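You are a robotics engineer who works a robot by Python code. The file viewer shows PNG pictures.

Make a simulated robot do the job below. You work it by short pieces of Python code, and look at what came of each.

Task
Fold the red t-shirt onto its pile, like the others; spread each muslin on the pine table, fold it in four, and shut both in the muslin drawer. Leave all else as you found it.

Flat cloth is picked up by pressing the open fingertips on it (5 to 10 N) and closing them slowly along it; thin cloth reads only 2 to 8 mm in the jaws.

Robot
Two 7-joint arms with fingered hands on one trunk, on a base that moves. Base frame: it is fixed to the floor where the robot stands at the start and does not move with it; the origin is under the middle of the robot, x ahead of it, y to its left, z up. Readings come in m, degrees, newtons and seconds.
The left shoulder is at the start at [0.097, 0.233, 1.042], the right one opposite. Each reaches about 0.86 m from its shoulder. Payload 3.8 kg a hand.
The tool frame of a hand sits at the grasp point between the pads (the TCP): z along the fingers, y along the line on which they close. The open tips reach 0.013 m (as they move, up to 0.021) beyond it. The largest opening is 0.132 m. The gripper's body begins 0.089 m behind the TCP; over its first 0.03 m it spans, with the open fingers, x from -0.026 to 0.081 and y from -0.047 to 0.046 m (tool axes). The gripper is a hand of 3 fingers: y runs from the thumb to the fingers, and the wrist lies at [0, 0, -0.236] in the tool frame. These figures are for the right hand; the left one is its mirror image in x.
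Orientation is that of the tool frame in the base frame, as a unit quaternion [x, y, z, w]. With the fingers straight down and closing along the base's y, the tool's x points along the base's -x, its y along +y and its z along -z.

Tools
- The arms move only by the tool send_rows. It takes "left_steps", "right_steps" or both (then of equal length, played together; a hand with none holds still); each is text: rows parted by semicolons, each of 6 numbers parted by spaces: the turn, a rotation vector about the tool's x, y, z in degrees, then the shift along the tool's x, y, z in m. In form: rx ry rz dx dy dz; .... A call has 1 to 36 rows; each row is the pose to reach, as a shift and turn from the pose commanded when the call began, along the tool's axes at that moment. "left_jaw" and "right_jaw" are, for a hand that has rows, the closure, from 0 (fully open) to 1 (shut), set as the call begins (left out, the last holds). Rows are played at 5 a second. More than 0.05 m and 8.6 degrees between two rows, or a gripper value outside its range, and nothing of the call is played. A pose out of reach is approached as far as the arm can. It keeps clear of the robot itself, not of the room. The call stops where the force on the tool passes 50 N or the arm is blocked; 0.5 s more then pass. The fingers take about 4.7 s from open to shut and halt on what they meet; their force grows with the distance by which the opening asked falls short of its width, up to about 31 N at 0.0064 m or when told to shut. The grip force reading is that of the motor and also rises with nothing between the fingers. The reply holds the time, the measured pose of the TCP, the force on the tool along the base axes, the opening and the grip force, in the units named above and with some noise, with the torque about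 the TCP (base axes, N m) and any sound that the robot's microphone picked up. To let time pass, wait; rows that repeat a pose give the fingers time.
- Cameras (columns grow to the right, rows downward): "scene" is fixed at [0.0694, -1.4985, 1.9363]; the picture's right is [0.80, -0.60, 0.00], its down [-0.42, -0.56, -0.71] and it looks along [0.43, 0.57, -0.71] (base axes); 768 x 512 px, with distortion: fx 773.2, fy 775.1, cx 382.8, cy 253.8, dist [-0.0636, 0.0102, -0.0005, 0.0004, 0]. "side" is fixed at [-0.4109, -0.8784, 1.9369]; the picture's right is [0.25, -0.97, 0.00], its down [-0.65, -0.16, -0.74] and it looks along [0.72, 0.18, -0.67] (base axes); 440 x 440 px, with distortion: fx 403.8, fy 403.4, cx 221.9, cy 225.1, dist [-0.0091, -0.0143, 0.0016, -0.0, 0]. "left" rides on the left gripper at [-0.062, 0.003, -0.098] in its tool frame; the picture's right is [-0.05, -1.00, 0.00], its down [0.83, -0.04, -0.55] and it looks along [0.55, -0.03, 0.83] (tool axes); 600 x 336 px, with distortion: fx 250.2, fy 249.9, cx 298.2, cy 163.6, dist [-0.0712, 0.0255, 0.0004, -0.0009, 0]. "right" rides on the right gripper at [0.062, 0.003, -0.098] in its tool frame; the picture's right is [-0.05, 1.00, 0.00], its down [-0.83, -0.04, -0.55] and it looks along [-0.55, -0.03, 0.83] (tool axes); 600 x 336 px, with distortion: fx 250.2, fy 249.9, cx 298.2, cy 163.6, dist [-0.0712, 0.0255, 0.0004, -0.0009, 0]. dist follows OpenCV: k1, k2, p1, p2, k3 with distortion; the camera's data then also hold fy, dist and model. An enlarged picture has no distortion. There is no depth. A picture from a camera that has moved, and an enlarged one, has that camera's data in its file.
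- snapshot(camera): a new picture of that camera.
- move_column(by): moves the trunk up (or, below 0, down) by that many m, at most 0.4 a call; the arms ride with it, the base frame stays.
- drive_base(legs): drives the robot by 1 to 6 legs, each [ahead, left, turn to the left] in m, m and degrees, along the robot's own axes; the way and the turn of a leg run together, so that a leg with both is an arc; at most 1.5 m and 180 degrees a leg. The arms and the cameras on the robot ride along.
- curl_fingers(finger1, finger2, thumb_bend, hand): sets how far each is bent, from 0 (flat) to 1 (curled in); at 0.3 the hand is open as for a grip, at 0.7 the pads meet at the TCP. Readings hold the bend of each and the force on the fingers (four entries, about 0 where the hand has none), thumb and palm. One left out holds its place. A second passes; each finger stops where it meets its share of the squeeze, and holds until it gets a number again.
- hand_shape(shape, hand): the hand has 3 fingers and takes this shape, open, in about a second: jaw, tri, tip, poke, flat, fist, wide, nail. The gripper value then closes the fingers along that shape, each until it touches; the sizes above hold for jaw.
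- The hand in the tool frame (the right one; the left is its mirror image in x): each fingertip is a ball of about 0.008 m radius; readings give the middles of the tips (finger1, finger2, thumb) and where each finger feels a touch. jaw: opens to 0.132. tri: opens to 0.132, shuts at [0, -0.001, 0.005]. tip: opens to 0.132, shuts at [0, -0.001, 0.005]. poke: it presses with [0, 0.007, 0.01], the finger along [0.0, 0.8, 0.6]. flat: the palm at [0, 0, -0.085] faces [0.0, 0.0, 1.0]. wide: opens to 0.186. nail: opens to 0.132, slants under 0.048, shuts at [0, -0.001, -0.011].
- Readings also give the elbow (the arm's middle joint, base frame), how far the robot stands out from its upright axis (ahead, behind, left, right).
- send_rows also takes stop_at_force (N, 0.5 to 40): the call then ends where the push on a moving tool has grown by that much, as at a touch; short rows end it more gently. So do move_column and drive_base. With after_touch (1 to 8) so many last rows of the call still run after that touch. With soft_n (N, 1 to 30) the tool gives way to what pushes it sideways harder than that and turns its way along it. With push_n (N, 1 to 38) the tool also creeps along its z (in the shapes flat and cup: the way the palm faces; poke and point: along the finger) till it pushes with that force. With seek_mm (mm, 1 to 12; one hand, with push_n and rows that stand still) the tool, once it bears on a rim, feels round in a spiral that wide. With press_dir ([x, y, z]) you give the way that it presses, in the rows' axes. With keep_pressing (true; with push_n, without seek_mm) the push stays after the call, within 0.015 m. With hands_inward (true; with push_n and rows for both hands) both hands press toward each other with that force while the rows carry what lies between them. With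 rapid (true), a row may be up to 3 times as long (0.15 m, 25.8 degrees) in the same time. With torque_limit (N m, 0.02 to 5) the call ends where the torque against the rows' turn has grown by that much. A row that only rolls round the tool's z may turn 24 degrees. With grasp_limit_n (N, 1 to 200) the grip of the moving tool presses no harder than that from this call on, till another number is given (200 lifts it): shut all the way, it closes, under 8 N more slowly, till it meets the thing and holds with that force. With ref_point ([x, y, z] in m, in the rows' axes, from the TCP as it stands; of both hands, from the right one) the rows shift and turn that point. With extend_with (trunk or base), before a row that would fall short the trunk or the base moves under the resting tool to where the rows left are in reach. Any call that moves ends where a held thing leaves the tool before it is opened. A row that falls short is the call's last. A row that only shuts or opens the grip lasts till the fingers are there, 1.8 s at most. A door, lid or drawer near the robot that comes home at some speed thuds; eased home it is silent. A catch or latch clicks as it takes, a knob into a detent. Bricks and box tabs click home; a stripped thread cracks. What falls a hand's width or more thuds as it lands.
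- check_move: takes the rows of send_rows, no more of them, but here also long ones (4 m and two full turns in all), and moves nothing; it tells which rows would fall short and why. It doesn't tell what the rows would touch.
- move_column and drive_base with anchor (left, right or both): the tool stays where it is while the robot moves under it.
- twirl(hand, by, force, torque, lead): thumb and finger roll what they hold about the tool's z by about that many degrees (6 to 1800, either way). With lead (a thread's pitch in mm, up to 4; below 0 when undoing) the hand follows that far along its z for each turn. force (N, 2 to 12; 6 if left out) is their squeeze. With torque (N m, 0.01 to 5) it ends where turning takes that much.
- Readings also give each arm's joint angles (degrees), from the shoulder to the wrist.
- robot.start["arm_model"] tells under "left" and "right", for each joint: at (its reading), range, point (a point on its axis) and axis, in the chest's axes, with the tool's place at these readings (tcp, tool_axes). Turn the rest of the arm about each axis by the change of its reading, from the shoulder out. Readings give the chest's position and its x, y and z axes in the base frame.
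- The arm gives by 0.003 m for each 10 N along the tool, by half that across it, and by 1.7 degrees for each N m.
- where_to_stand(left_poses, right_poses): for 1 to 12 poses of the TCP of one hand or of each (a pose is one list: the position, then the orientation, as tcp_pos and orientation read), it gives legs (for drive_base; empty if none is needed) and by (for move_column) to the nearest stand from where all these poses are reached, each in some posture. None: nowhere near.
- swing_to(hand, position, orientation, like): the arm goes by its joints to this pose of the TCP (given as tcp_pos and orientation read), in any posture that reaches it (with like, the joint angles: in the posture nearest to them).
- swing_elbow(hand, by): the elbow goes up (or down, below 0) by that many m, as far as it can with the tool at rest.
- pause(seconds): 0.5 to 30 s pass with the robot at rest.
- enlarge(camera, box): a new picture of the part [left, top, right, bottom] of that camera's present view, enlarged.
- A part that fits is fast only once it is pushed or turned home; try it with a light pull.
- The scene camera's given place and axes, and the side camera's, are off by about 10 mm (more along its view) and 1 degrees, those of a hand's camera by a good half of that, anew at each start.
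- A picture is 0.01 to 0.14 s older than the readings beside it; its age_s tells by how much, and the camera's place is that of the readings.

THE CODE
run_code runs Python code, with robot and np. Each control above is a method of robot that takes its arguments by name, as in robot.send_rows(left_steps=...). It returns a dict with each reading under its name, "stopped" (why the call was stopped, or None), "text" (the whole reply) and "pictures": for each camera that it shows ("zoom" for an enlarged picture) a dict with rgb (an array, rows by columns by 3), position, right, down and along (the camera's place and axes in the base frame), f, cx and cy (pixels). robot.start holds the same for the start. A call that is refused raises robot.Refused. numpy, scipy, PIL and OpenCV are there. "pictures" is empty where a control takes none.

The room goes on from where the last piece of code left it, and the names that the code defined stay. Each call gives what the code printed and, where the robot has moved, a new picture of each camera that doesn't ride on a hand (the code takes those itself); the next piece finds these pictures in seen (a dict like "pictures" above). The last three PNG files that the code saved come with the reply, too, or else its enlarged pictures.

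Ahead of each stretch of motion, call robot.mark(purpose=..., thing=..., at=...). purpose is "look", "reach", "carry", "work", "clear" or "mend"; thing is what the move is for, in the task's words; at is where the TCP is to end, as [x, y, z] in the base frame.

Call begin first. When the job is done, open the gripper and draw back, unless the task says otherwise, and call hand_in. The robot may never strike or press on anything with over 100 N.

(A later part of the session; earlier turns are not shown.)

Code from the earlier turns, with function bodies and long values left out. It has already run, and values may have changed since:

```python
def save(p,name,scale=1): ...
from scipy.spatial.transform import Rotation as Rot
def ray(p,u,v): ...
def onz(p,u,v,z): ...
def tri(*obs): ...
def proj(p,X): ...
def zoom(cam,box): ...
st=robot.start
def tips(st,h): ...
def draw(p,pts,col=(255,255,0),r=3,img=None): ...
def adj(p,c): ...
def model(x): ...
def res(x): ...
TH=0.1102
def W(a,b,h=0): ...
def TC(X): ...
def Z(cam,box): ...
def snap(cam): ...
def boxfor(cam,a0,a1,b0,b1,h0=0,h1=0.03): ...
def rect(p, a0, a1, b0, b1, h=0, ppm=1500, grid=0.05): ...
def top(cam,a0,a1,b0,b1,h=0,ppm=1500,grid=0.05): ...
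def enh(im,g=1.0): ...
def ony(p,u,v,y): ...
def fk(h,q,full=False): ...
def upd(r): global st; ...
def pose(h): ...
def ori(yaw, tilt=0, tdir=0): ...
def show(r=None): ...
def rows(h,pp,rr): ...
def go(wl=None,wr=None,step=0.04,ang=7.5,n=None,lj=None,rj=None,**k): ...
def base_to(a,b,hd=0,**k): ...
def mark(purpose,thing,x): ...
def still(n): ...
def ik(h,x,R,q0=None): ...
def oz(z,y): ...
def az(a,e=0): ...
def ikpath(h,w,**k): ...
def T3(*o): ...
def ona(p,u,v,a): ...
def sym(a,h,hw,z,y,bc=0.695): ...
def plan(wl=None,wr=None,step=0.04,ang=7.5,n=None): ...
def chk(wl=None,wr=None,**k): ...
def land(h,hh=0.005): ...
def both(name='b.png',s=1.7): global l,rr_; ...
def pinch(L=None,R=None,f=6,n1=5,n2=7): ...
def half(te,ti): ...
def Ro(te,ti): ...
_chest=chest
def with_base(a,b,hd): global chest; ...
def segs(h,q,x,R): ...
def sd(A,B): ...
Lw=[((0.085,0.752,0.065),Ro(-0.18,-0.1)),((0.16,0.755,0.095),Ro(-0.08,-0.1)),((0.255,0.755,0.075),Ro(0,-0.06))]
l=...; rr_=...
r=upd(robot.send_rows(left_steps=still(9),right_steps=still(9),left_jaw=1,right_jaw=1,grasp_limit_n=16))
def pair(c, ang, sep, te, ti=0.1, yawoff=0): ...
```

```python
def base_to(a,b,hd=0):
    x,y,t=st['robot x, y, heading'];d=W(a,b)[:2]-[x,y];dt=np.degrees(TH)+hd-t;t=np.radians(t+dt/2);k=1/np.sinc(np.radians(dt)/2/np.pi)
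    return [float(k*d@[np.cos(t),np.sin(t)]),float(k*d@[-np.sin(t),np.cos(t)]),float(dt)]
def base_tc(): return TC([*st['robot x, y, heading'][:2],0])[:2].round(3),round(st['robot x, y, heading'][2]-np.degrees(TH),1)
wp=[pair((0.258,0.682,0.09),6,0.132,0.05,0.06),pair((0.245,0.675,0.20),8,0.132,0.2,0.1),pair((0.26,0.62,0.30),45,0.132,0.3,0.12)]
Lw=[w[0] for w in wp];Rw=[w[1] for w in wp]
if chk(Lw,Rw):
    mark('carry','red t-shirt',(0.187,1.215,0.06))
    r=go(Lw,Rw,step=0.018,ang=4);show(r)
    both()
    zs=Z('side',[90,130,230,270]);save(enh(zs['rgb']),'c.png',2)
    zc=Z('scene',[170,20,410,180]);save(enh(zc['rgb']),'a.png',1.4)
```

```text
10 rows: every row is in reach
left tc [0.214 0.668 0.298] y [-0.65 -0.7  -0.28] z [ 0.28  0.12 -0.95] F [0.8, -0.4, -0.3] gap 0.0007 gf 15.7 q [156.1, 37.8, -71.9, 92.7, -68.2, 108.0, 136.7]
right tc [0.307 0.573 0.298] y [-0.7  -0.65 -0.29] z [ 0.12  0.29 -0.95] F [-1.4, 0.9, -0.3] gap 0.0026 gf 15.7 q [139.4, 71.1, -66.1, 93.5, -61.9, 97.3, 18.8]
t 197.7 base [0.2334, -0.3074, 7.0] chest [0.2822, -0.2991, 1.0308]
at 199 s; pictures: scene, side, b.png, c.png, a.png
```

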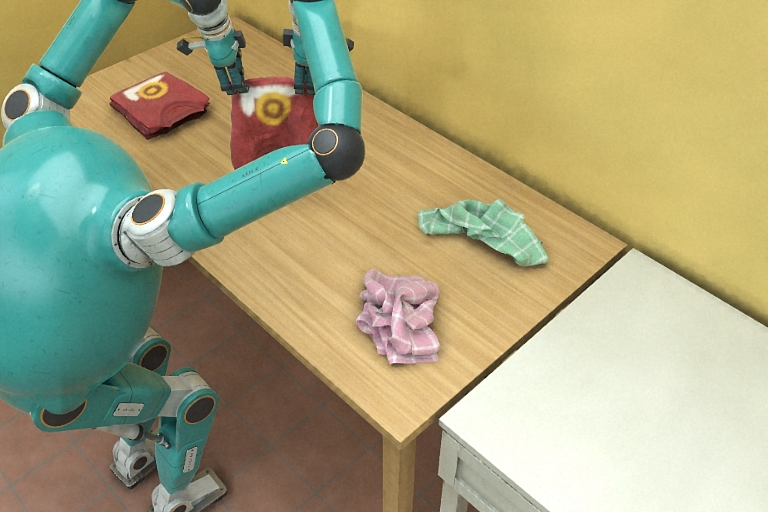

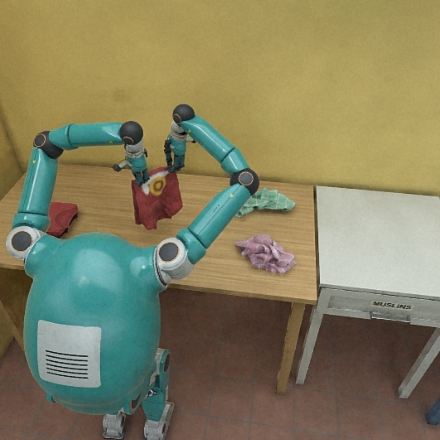

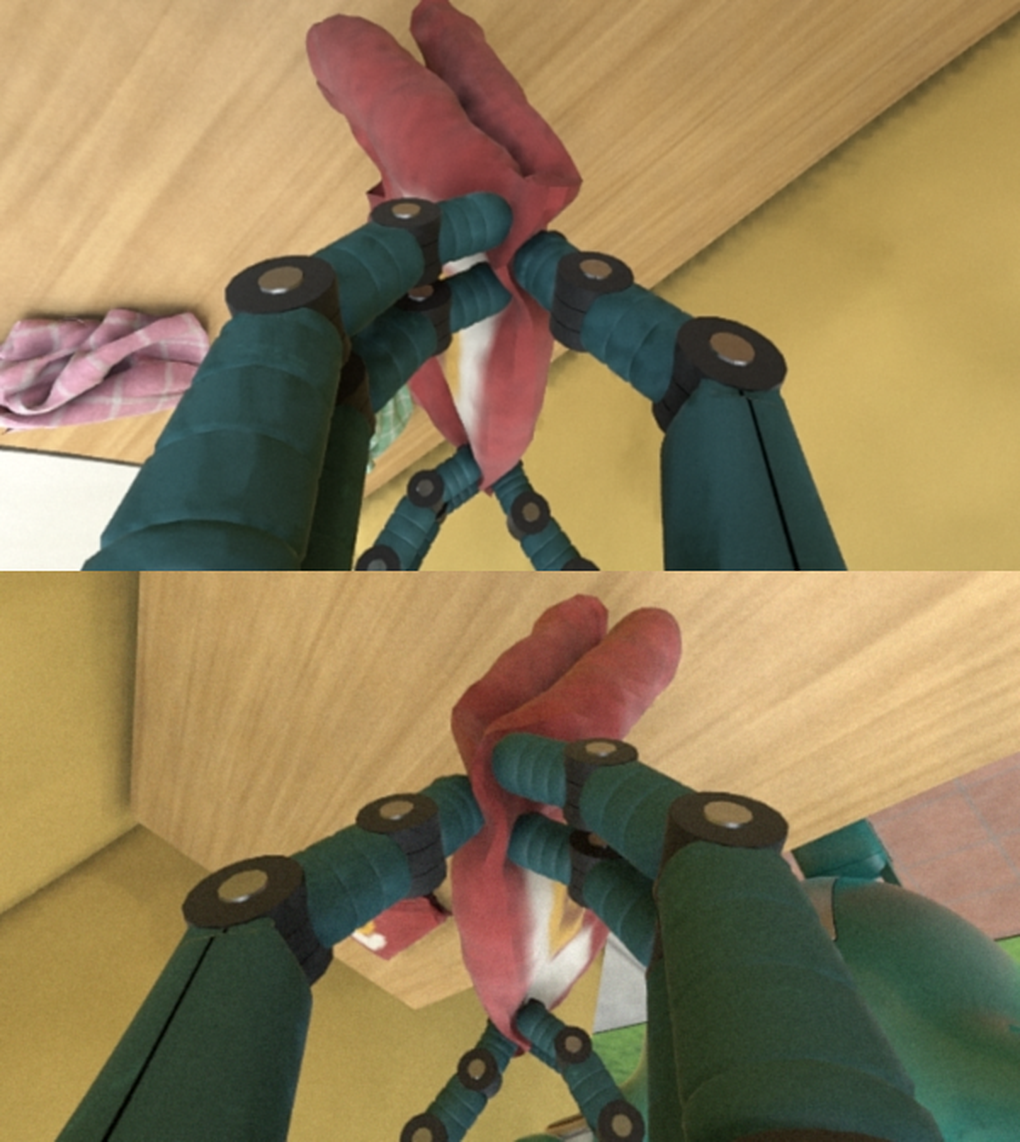

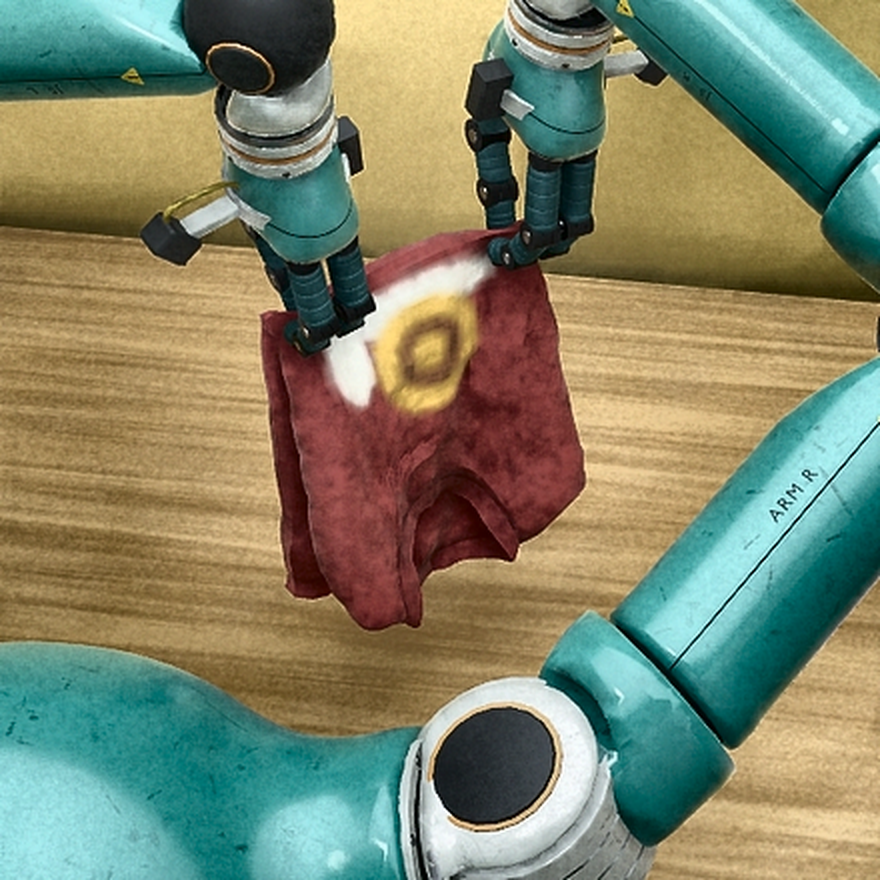

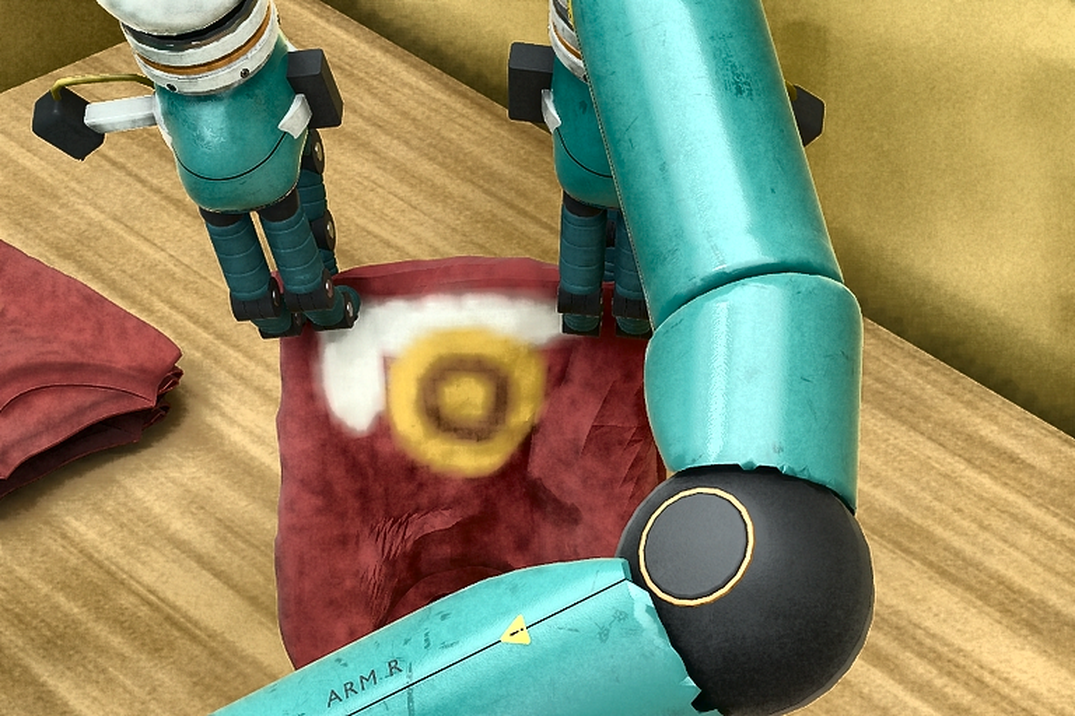

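```python
leg=base_to(-0.255,0.885,37);print(leg)
r=upd(robot.drive_base(legs=[leg]));print(r['stopped'],base_tc());show()
L,R=pair((0.253,1.01,0.285),90,0.132,0.3,0.12)
if chk([L],[R]):
    r=go([L],[R],step=0.015,ang=3);show(r)
    both()
    zs=Z('side',[0,130,140,270]);save(enh(zs['rgb']),'c.png',2)
    zc=Z('scene',[80,0,320,160]);save(enh(zc['rgb']),'a.png',1.4)
```

```text
[0.006907018376465978, 0.20245575397640128, 36.313994902341676]
None (array([-0.256,  0.884]), np.float64(37.9))
left tc [0.091 1.108 0.297] y [-0.1  -0.95 -0.28] z [ 0.15  0.27 -0.95] F [0.9, 0.0, -0.2] gap 0.0004 gf 15.9 q [156.0, 37.8, -71.9, 92.7, -68.2, 107.9, 136.6]
right tc [0.222 1.089 0.298] y [-0.17 -0.94 -0.29] z [-0.07  0.3  -0.95] F [-1.9, 0.0, -0.2] gap 0.0022 gf 15.7 q [139.4, 71.1, -66.2, 93.5, -62.0, 97.2, 18.9]
t 201.4 base [0.154, -0.1256, 44.2] chest [0.1912, -0.0921, 1.0308]
4 rows: every row is in reach
left tc [0.186 1.011 0.284] y [ 0.04 -0.96 -0.29] z [ 0.11  0.29 -0.95] F [1.2, 0.2, -0.1] gap 0.0004 gf 16.0 q [160.6, 10.1, -77.1, 55.7, -72.4, 108.6, 133.4]
right tc [0.318 1.011 0.285] y [-0.03 -0.96 -0.28] z [-0.12  0.28 -0.95] F [-2.3, -0.1, 0.0] gap 0.0022 gf 16.2 q [131.8, 80.8, -63.5, 84.3, -62.5, 104.1, -7.9]
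t 203.9 base [0.1538, -0.1253, 44.2] chest [0.1904, -0.091, 1.0308]
at 205 s; pictures: scene, side, b.png, c.png, a.png
```

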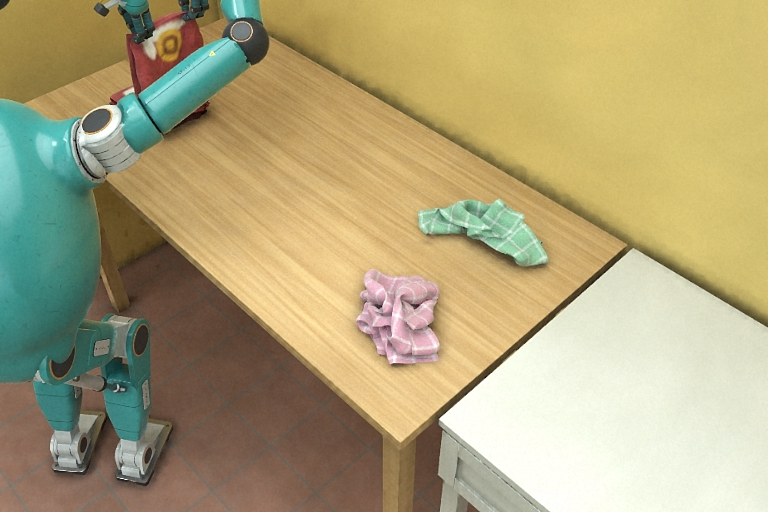

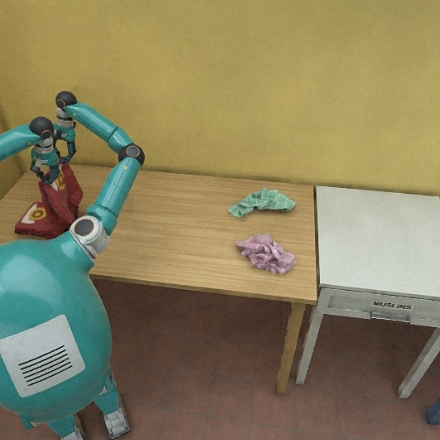

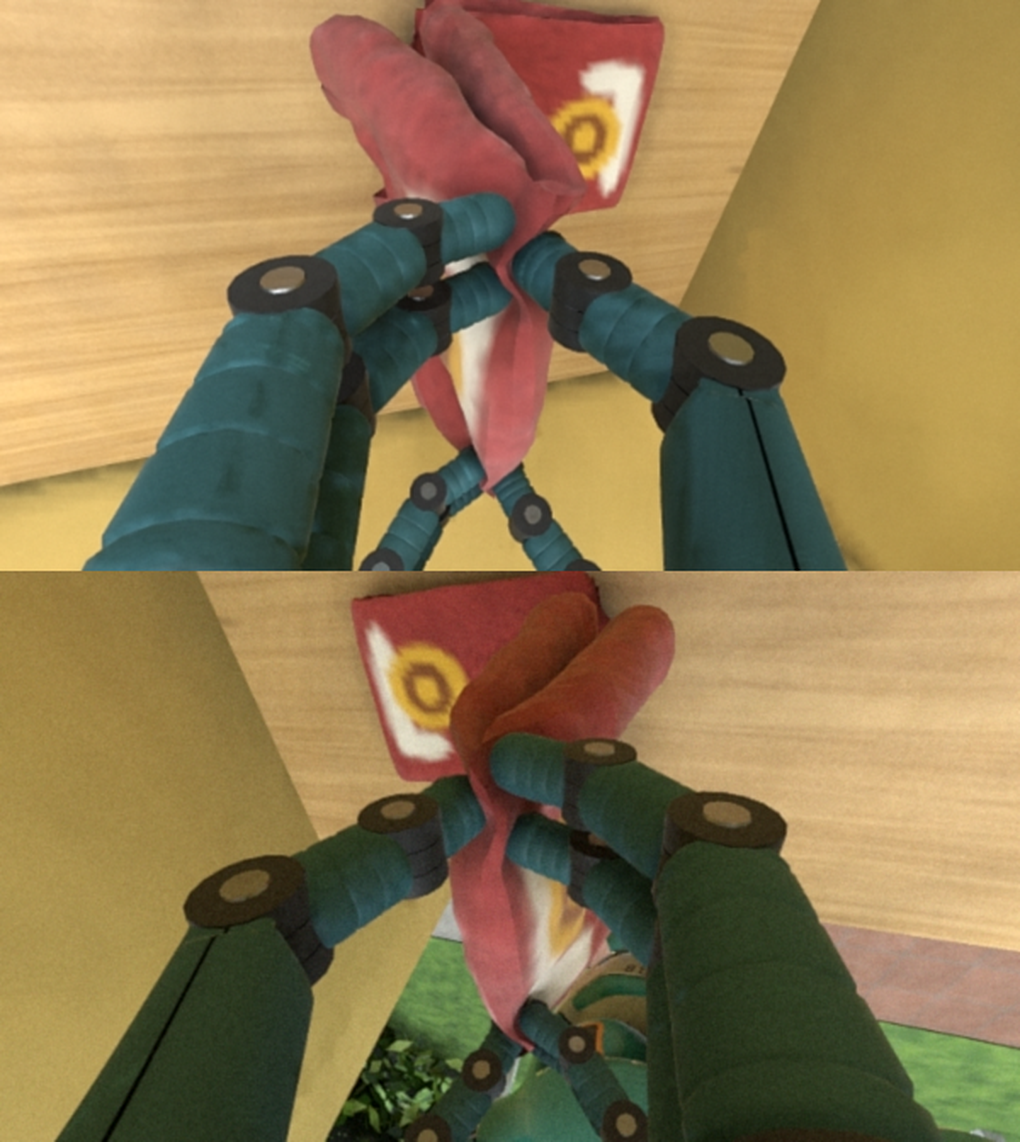

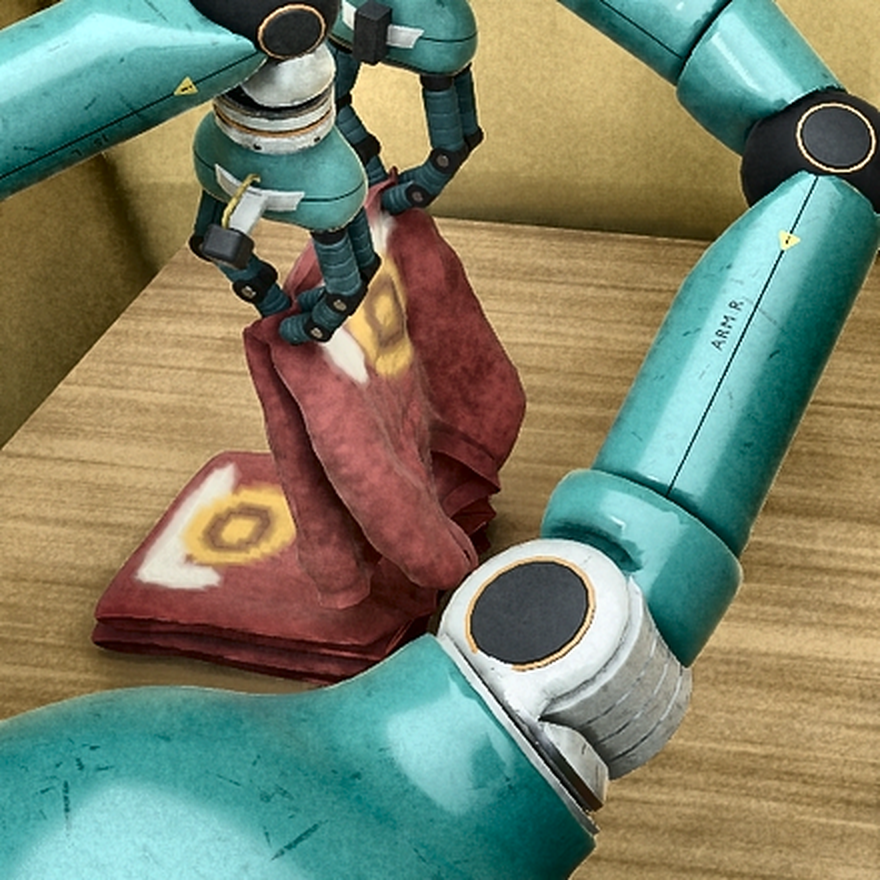

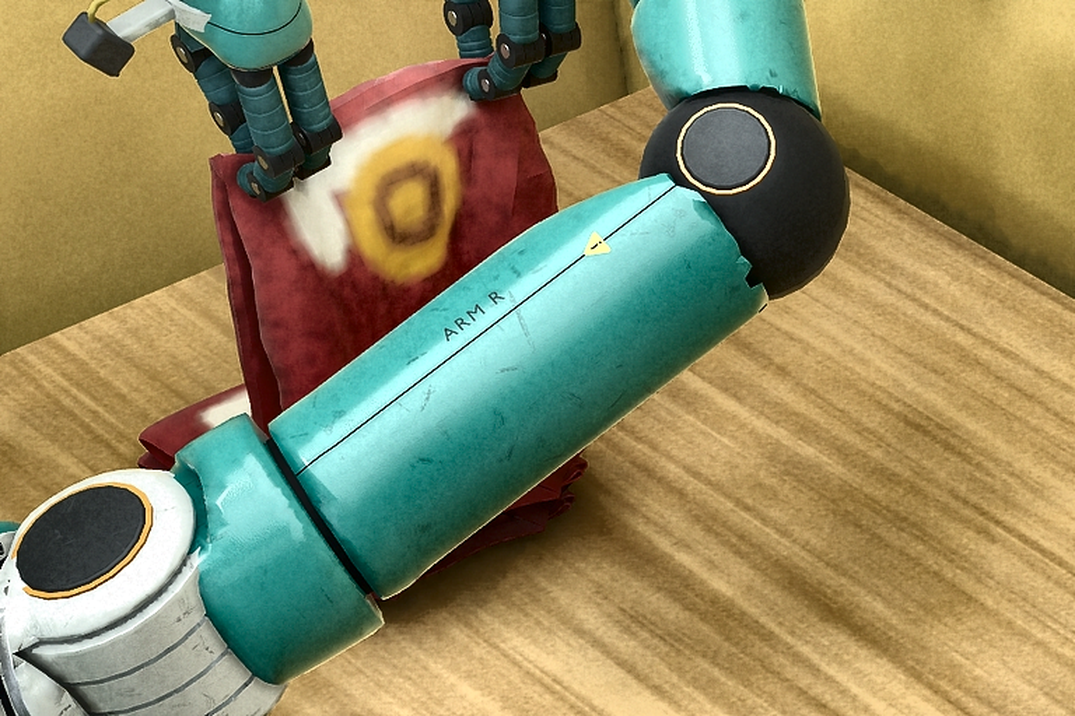

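```python
save(np.hstack([rect(l,0.1,0.42,0.95,1.28,0.033,1800,0.02),rect(rr_,0.1,0.42,0.95,1.28,0.033,1800,0.02)]),'a.png')
print(T3((zs,335,608,2),(l,432,2,1.7)),T3((zs,445,590,2),(l,325,20,1.7)))
```

```text
(array([0.1467, 1.0231, 0.0814]), [0.0019, 0.0019]) (array([0.1599, 0.9592, 0.0903]), [0.0034, 0.0034])
at 205 s; pictures: a.png
```

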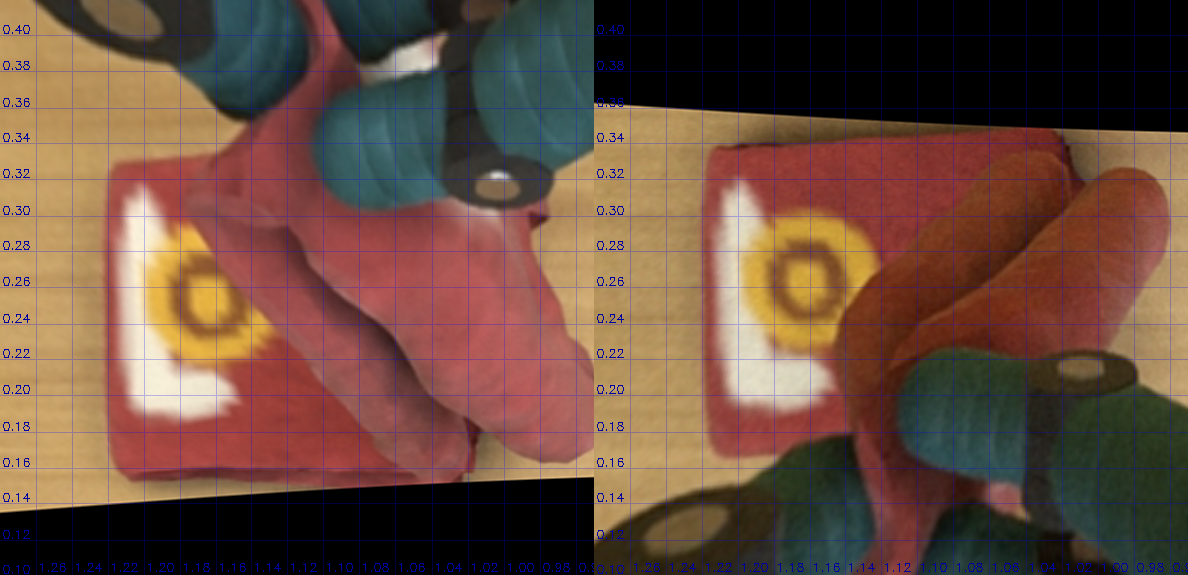

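```python
wp=[pair((0.256,1.014,0.238),90,0.132,0.3,0.12),pair((0.255,1.065,0.20),90,0.132,0.22,0.1),pair((0.254,1.135,0.145),90,0.132,0.1,0.09),pair((0.252,1.188,0.092),90,0.132,0.0,0.08),pair((0.251,1.208,0.06),90,0.132,-0.03,0.08)]
Lw=[w[0] for w in wp];Rw=[w[1] for w in wp]
if chk(Lw,Rw):
    r=go(Lw,Rw,step=0.014,ang=3);show(r)
    both()
    zs=Z('side',[0,160,110,270]);save(enh(zs['rgb']),'c.png',2)
    zc=Z('scene',[80,30,245,150]);save(enh(zc['rgb']),'a.png',1.4)
```

```text
8 rows: every row is in reach
left tc [0.186 1.207 0.06 ] y [-0.   -1.    0.03] z [ 0.08 -0.03 -1.  ] F [0.8, 0.1, 1.4] gap 0.0007 gf 15.7 q [126.7, 40.6, -81.2, 84.4, -80.6, 83.3, 123.3]
right tc [0.318 1.208 0.061] y [ 0.   -1.    0.03] z [-0.07 -0.03 -1.  ] F [-1.0, -0.2, 0.6] gap 0.0022 gf 16.1 q [124.1, 37.4, -80.5, 48.2, -78.4, 94.7, -14.1]
t 211.3 base [0.1538, -0.1253, 44.2] chest [0.1904, -0.0912, 1.0308]
at 212 s; pictures: scene, side, b.png, c.png, a.png
```

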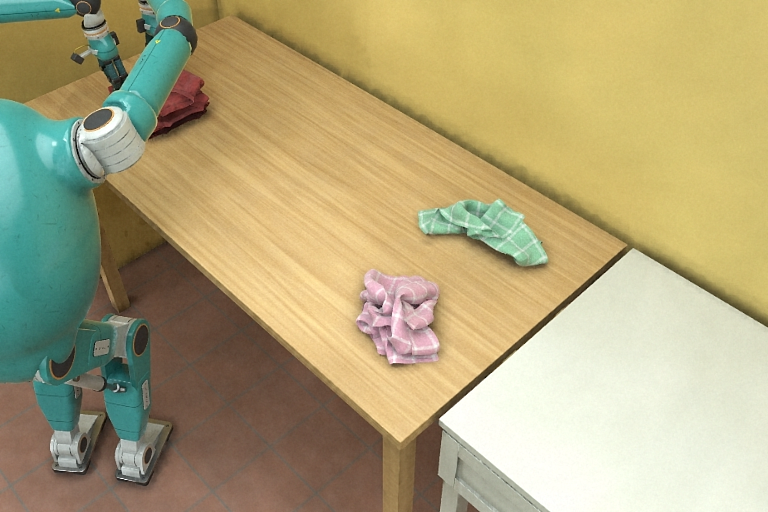

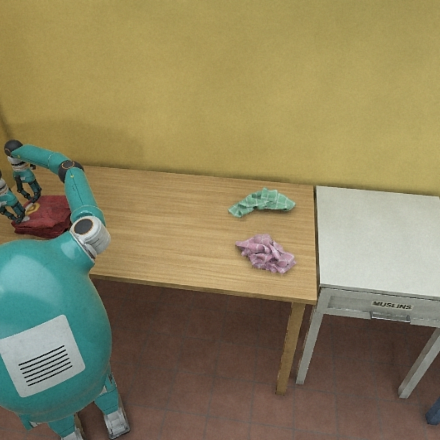

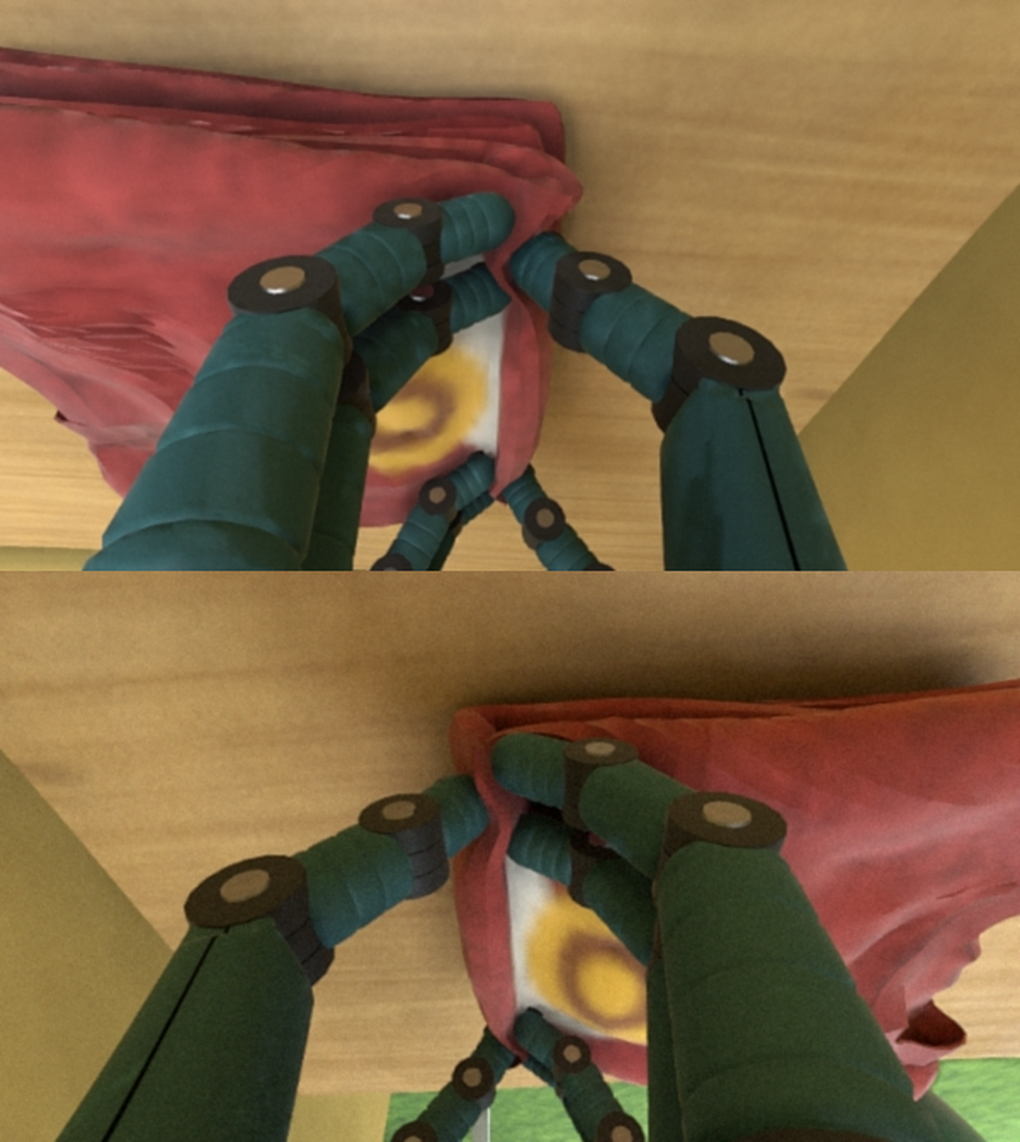

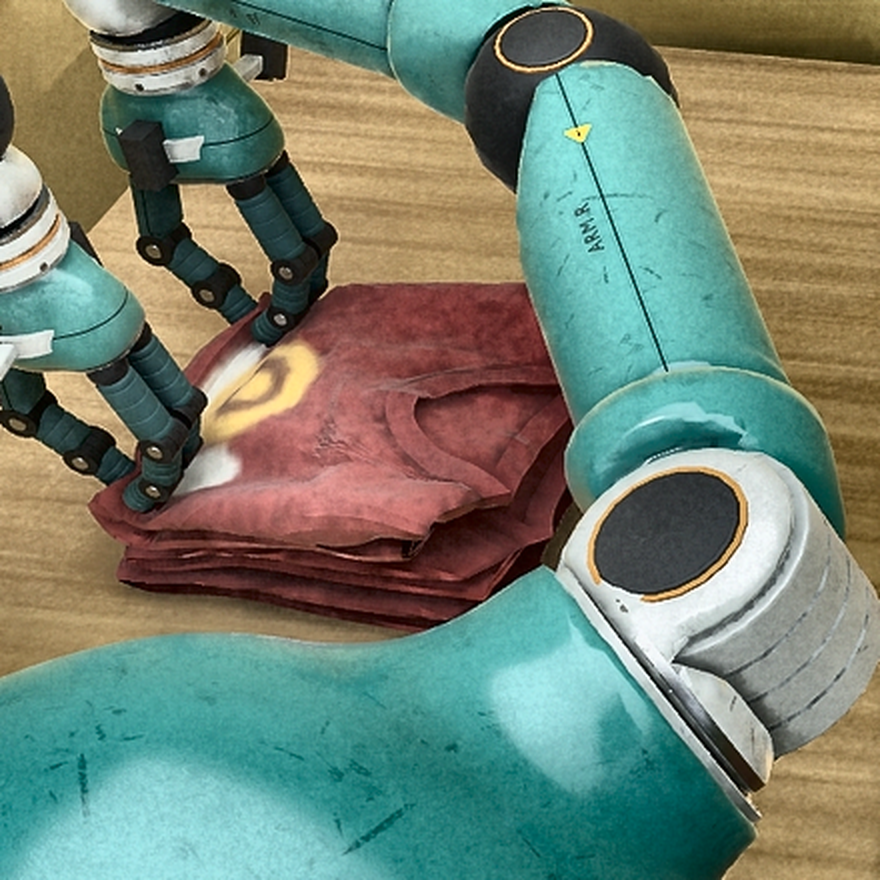

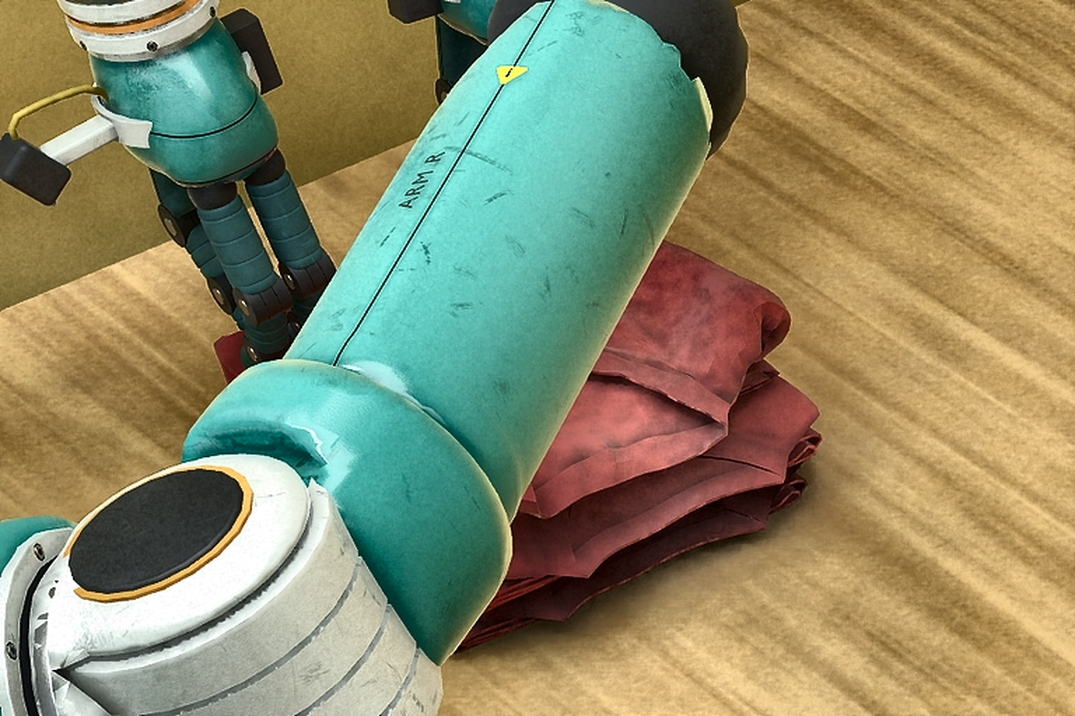

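```python
L,R=pair((0.25,1.199,0.057),90,0.132,-0.03,0.08)
r=go([L],[R],n=3)
mark('clear','red t-shirt',(0.17,1.19,0.16))
r=upd(robot.send_rows(left_steps=still(4),right_steps=still(4),left_jaw=0.82,right_jaw=0.82))
wp=[pair((0.25,1.207,0.085),90,0.134,0,0.08),pair((0.25,1.19,0.17),85,0.17,0.1,0.1)]
Lw=[w[0] for w in wp];Rw=[w[1] for w in wp]
if chk(Lw,Rw):
    r=go(Lw,Rw,step=0.018);show(r)
    both()
    zs=Z('side',[0,160,110,270]);save(enh(zs['rgb']),'c.png',2)
    save(np.hstack([rect(l,0.1,0.42,0.95,1.28,0.055,1800,0.02),rect(rr_,0.1,0.42,0.95,1.28,0.055,1800,0.02)]),'a.png')
```

```text
3 rows: every row is in reach
left tc [0.165 1.197 0.169] y [-0.08 -0.99 -0.1 ] z [ 0.11  0.09 -0.99] F [-0.4, 0.3, 0.0] gap 0.0233 gf 0.0 q [138.6, 42.3, -78.8, 87.3, -76.8, 93.4, 123.1]
right tc [0.336 1.182 0.17 ] y [-0.1  -0.99 -0.1 ] z [-0.1   0.11 -0.99] F [-0.7, -0.1, -0.2] gap 0.024 gf 0.1 q [130.5, 47.0, -75.3, 52.3, -74.5, 99.3, -9.6]
t 216.1 base [0.1538, -0.1253, 44.2] chest [0.1905, -0.091, 1.0308]
at 216 s; pictures: scene, side, b.png, c.png, a.png
```

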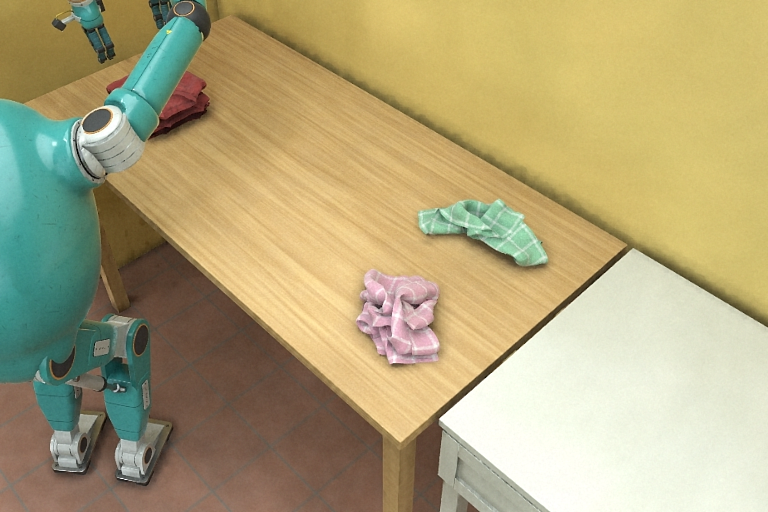

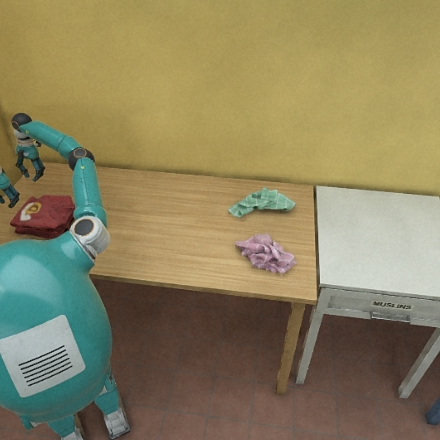

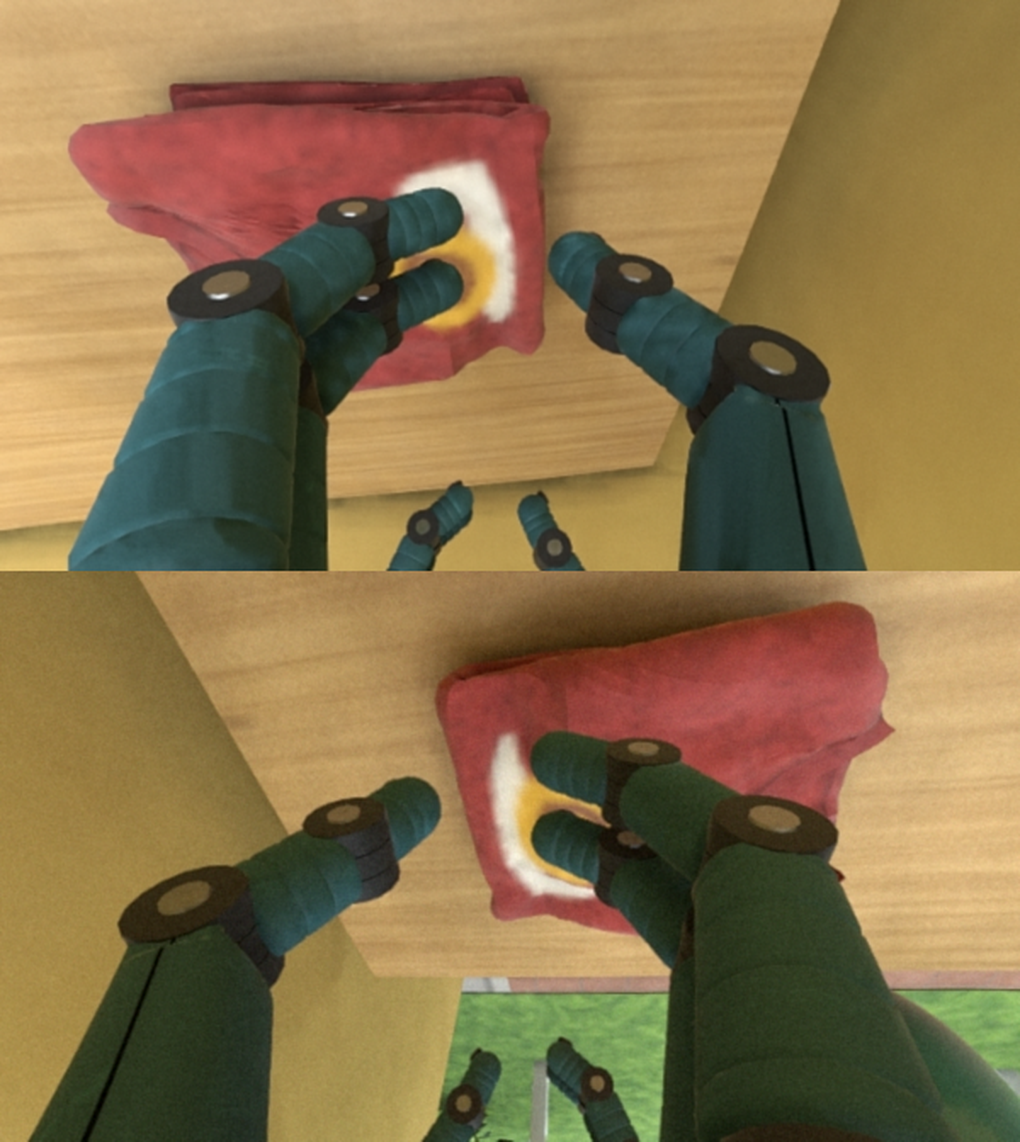

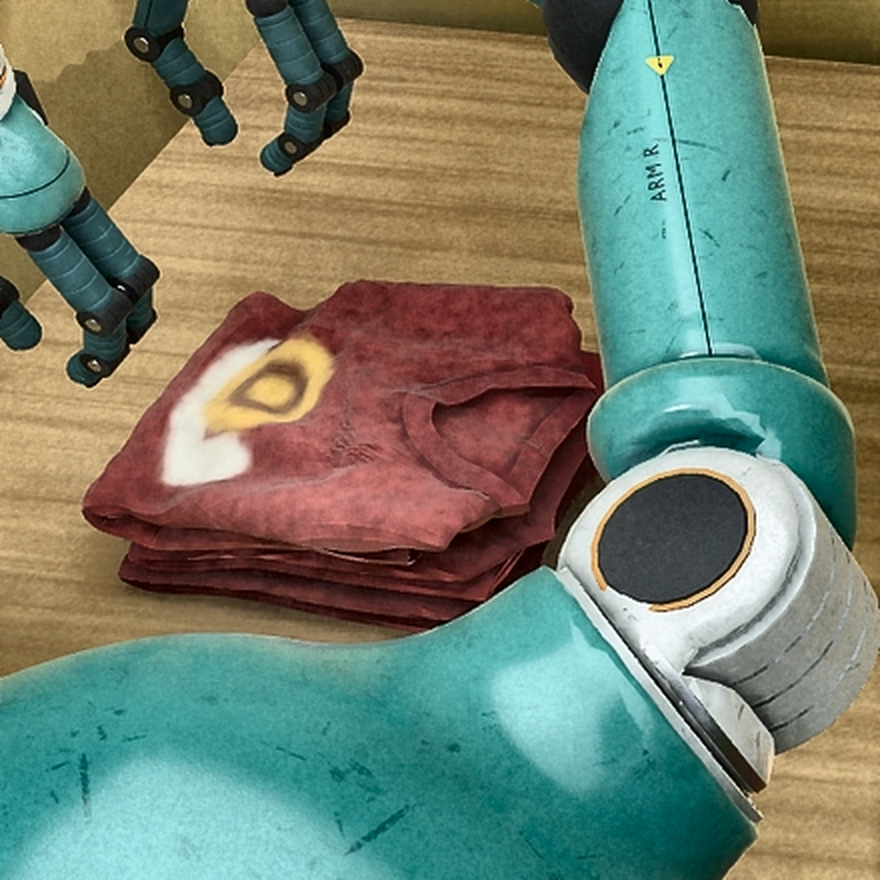

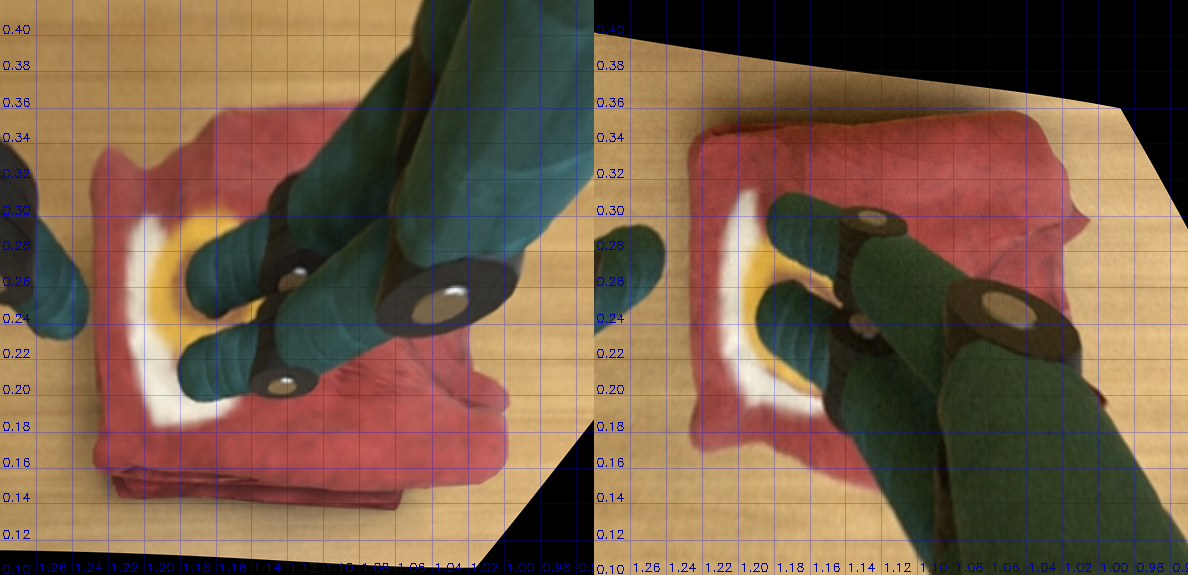

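```python
print('print tip',T3((zs,280,340,2),(l,505,322,1.7),(rr_,510,735-571,1.7)))
print('white corner',T3((zs,165,484,2),(l,484,163,1.7)))
print('near fold corner',T3((zs,85,505,2),(l,547,115,1.7),(rr_,495,915-571,1.7)))
print('near shoulder',T3((zs,445,548,2),(l,75,130,1.7)))
print('collar far',T3((zs,592,387,2),(rr_,893,729-571,1.7)))
print('far shoulder',T3((zs,568,293,2),(rr_,868,612-571,1.7)))
print('far hump',T3((zs,352,282,2),(l,447,378,1.7)))
zp=Z('scene',[335,255,470,375]);save(enh(zp['rgb']),'a.png',1.7)
zg=Z('scene',[408,185,560,280]);save(enh(zg['rgb']),'b.png',1.7)
zps=Z('side',[222,175,310,285]);save(enh(zps['rgb']),'c.png',2.6)
```

```text
print tip (array([0.3108, 1.1985, 0.0489]), [0.0022, 0.0051, 0.0046])
white corner (array([0.1863, 1.1948, 0.0552]), [0.0014, 0.0014])
near fold corner (array([0.1671, 1.2279, 0.0505]), [0.0033, 0.0031, 0.0024])
near shoulder (array([0.15  , 1.0203, 0.0681]), [0.0003, 0.0003])
collar far (array([0.2966, 1.0082, 0.0553]), [0.0032, 0.0032])
far shoulder (array([0.3553, 1.0455, 0.0684]), [0.0022, 0.0022])
far hump (array([0.3345, 1.1598, 0.0754]), [0.0017, 0.0017])
at 216 s; pictures: a.png, b.png, c.png
```

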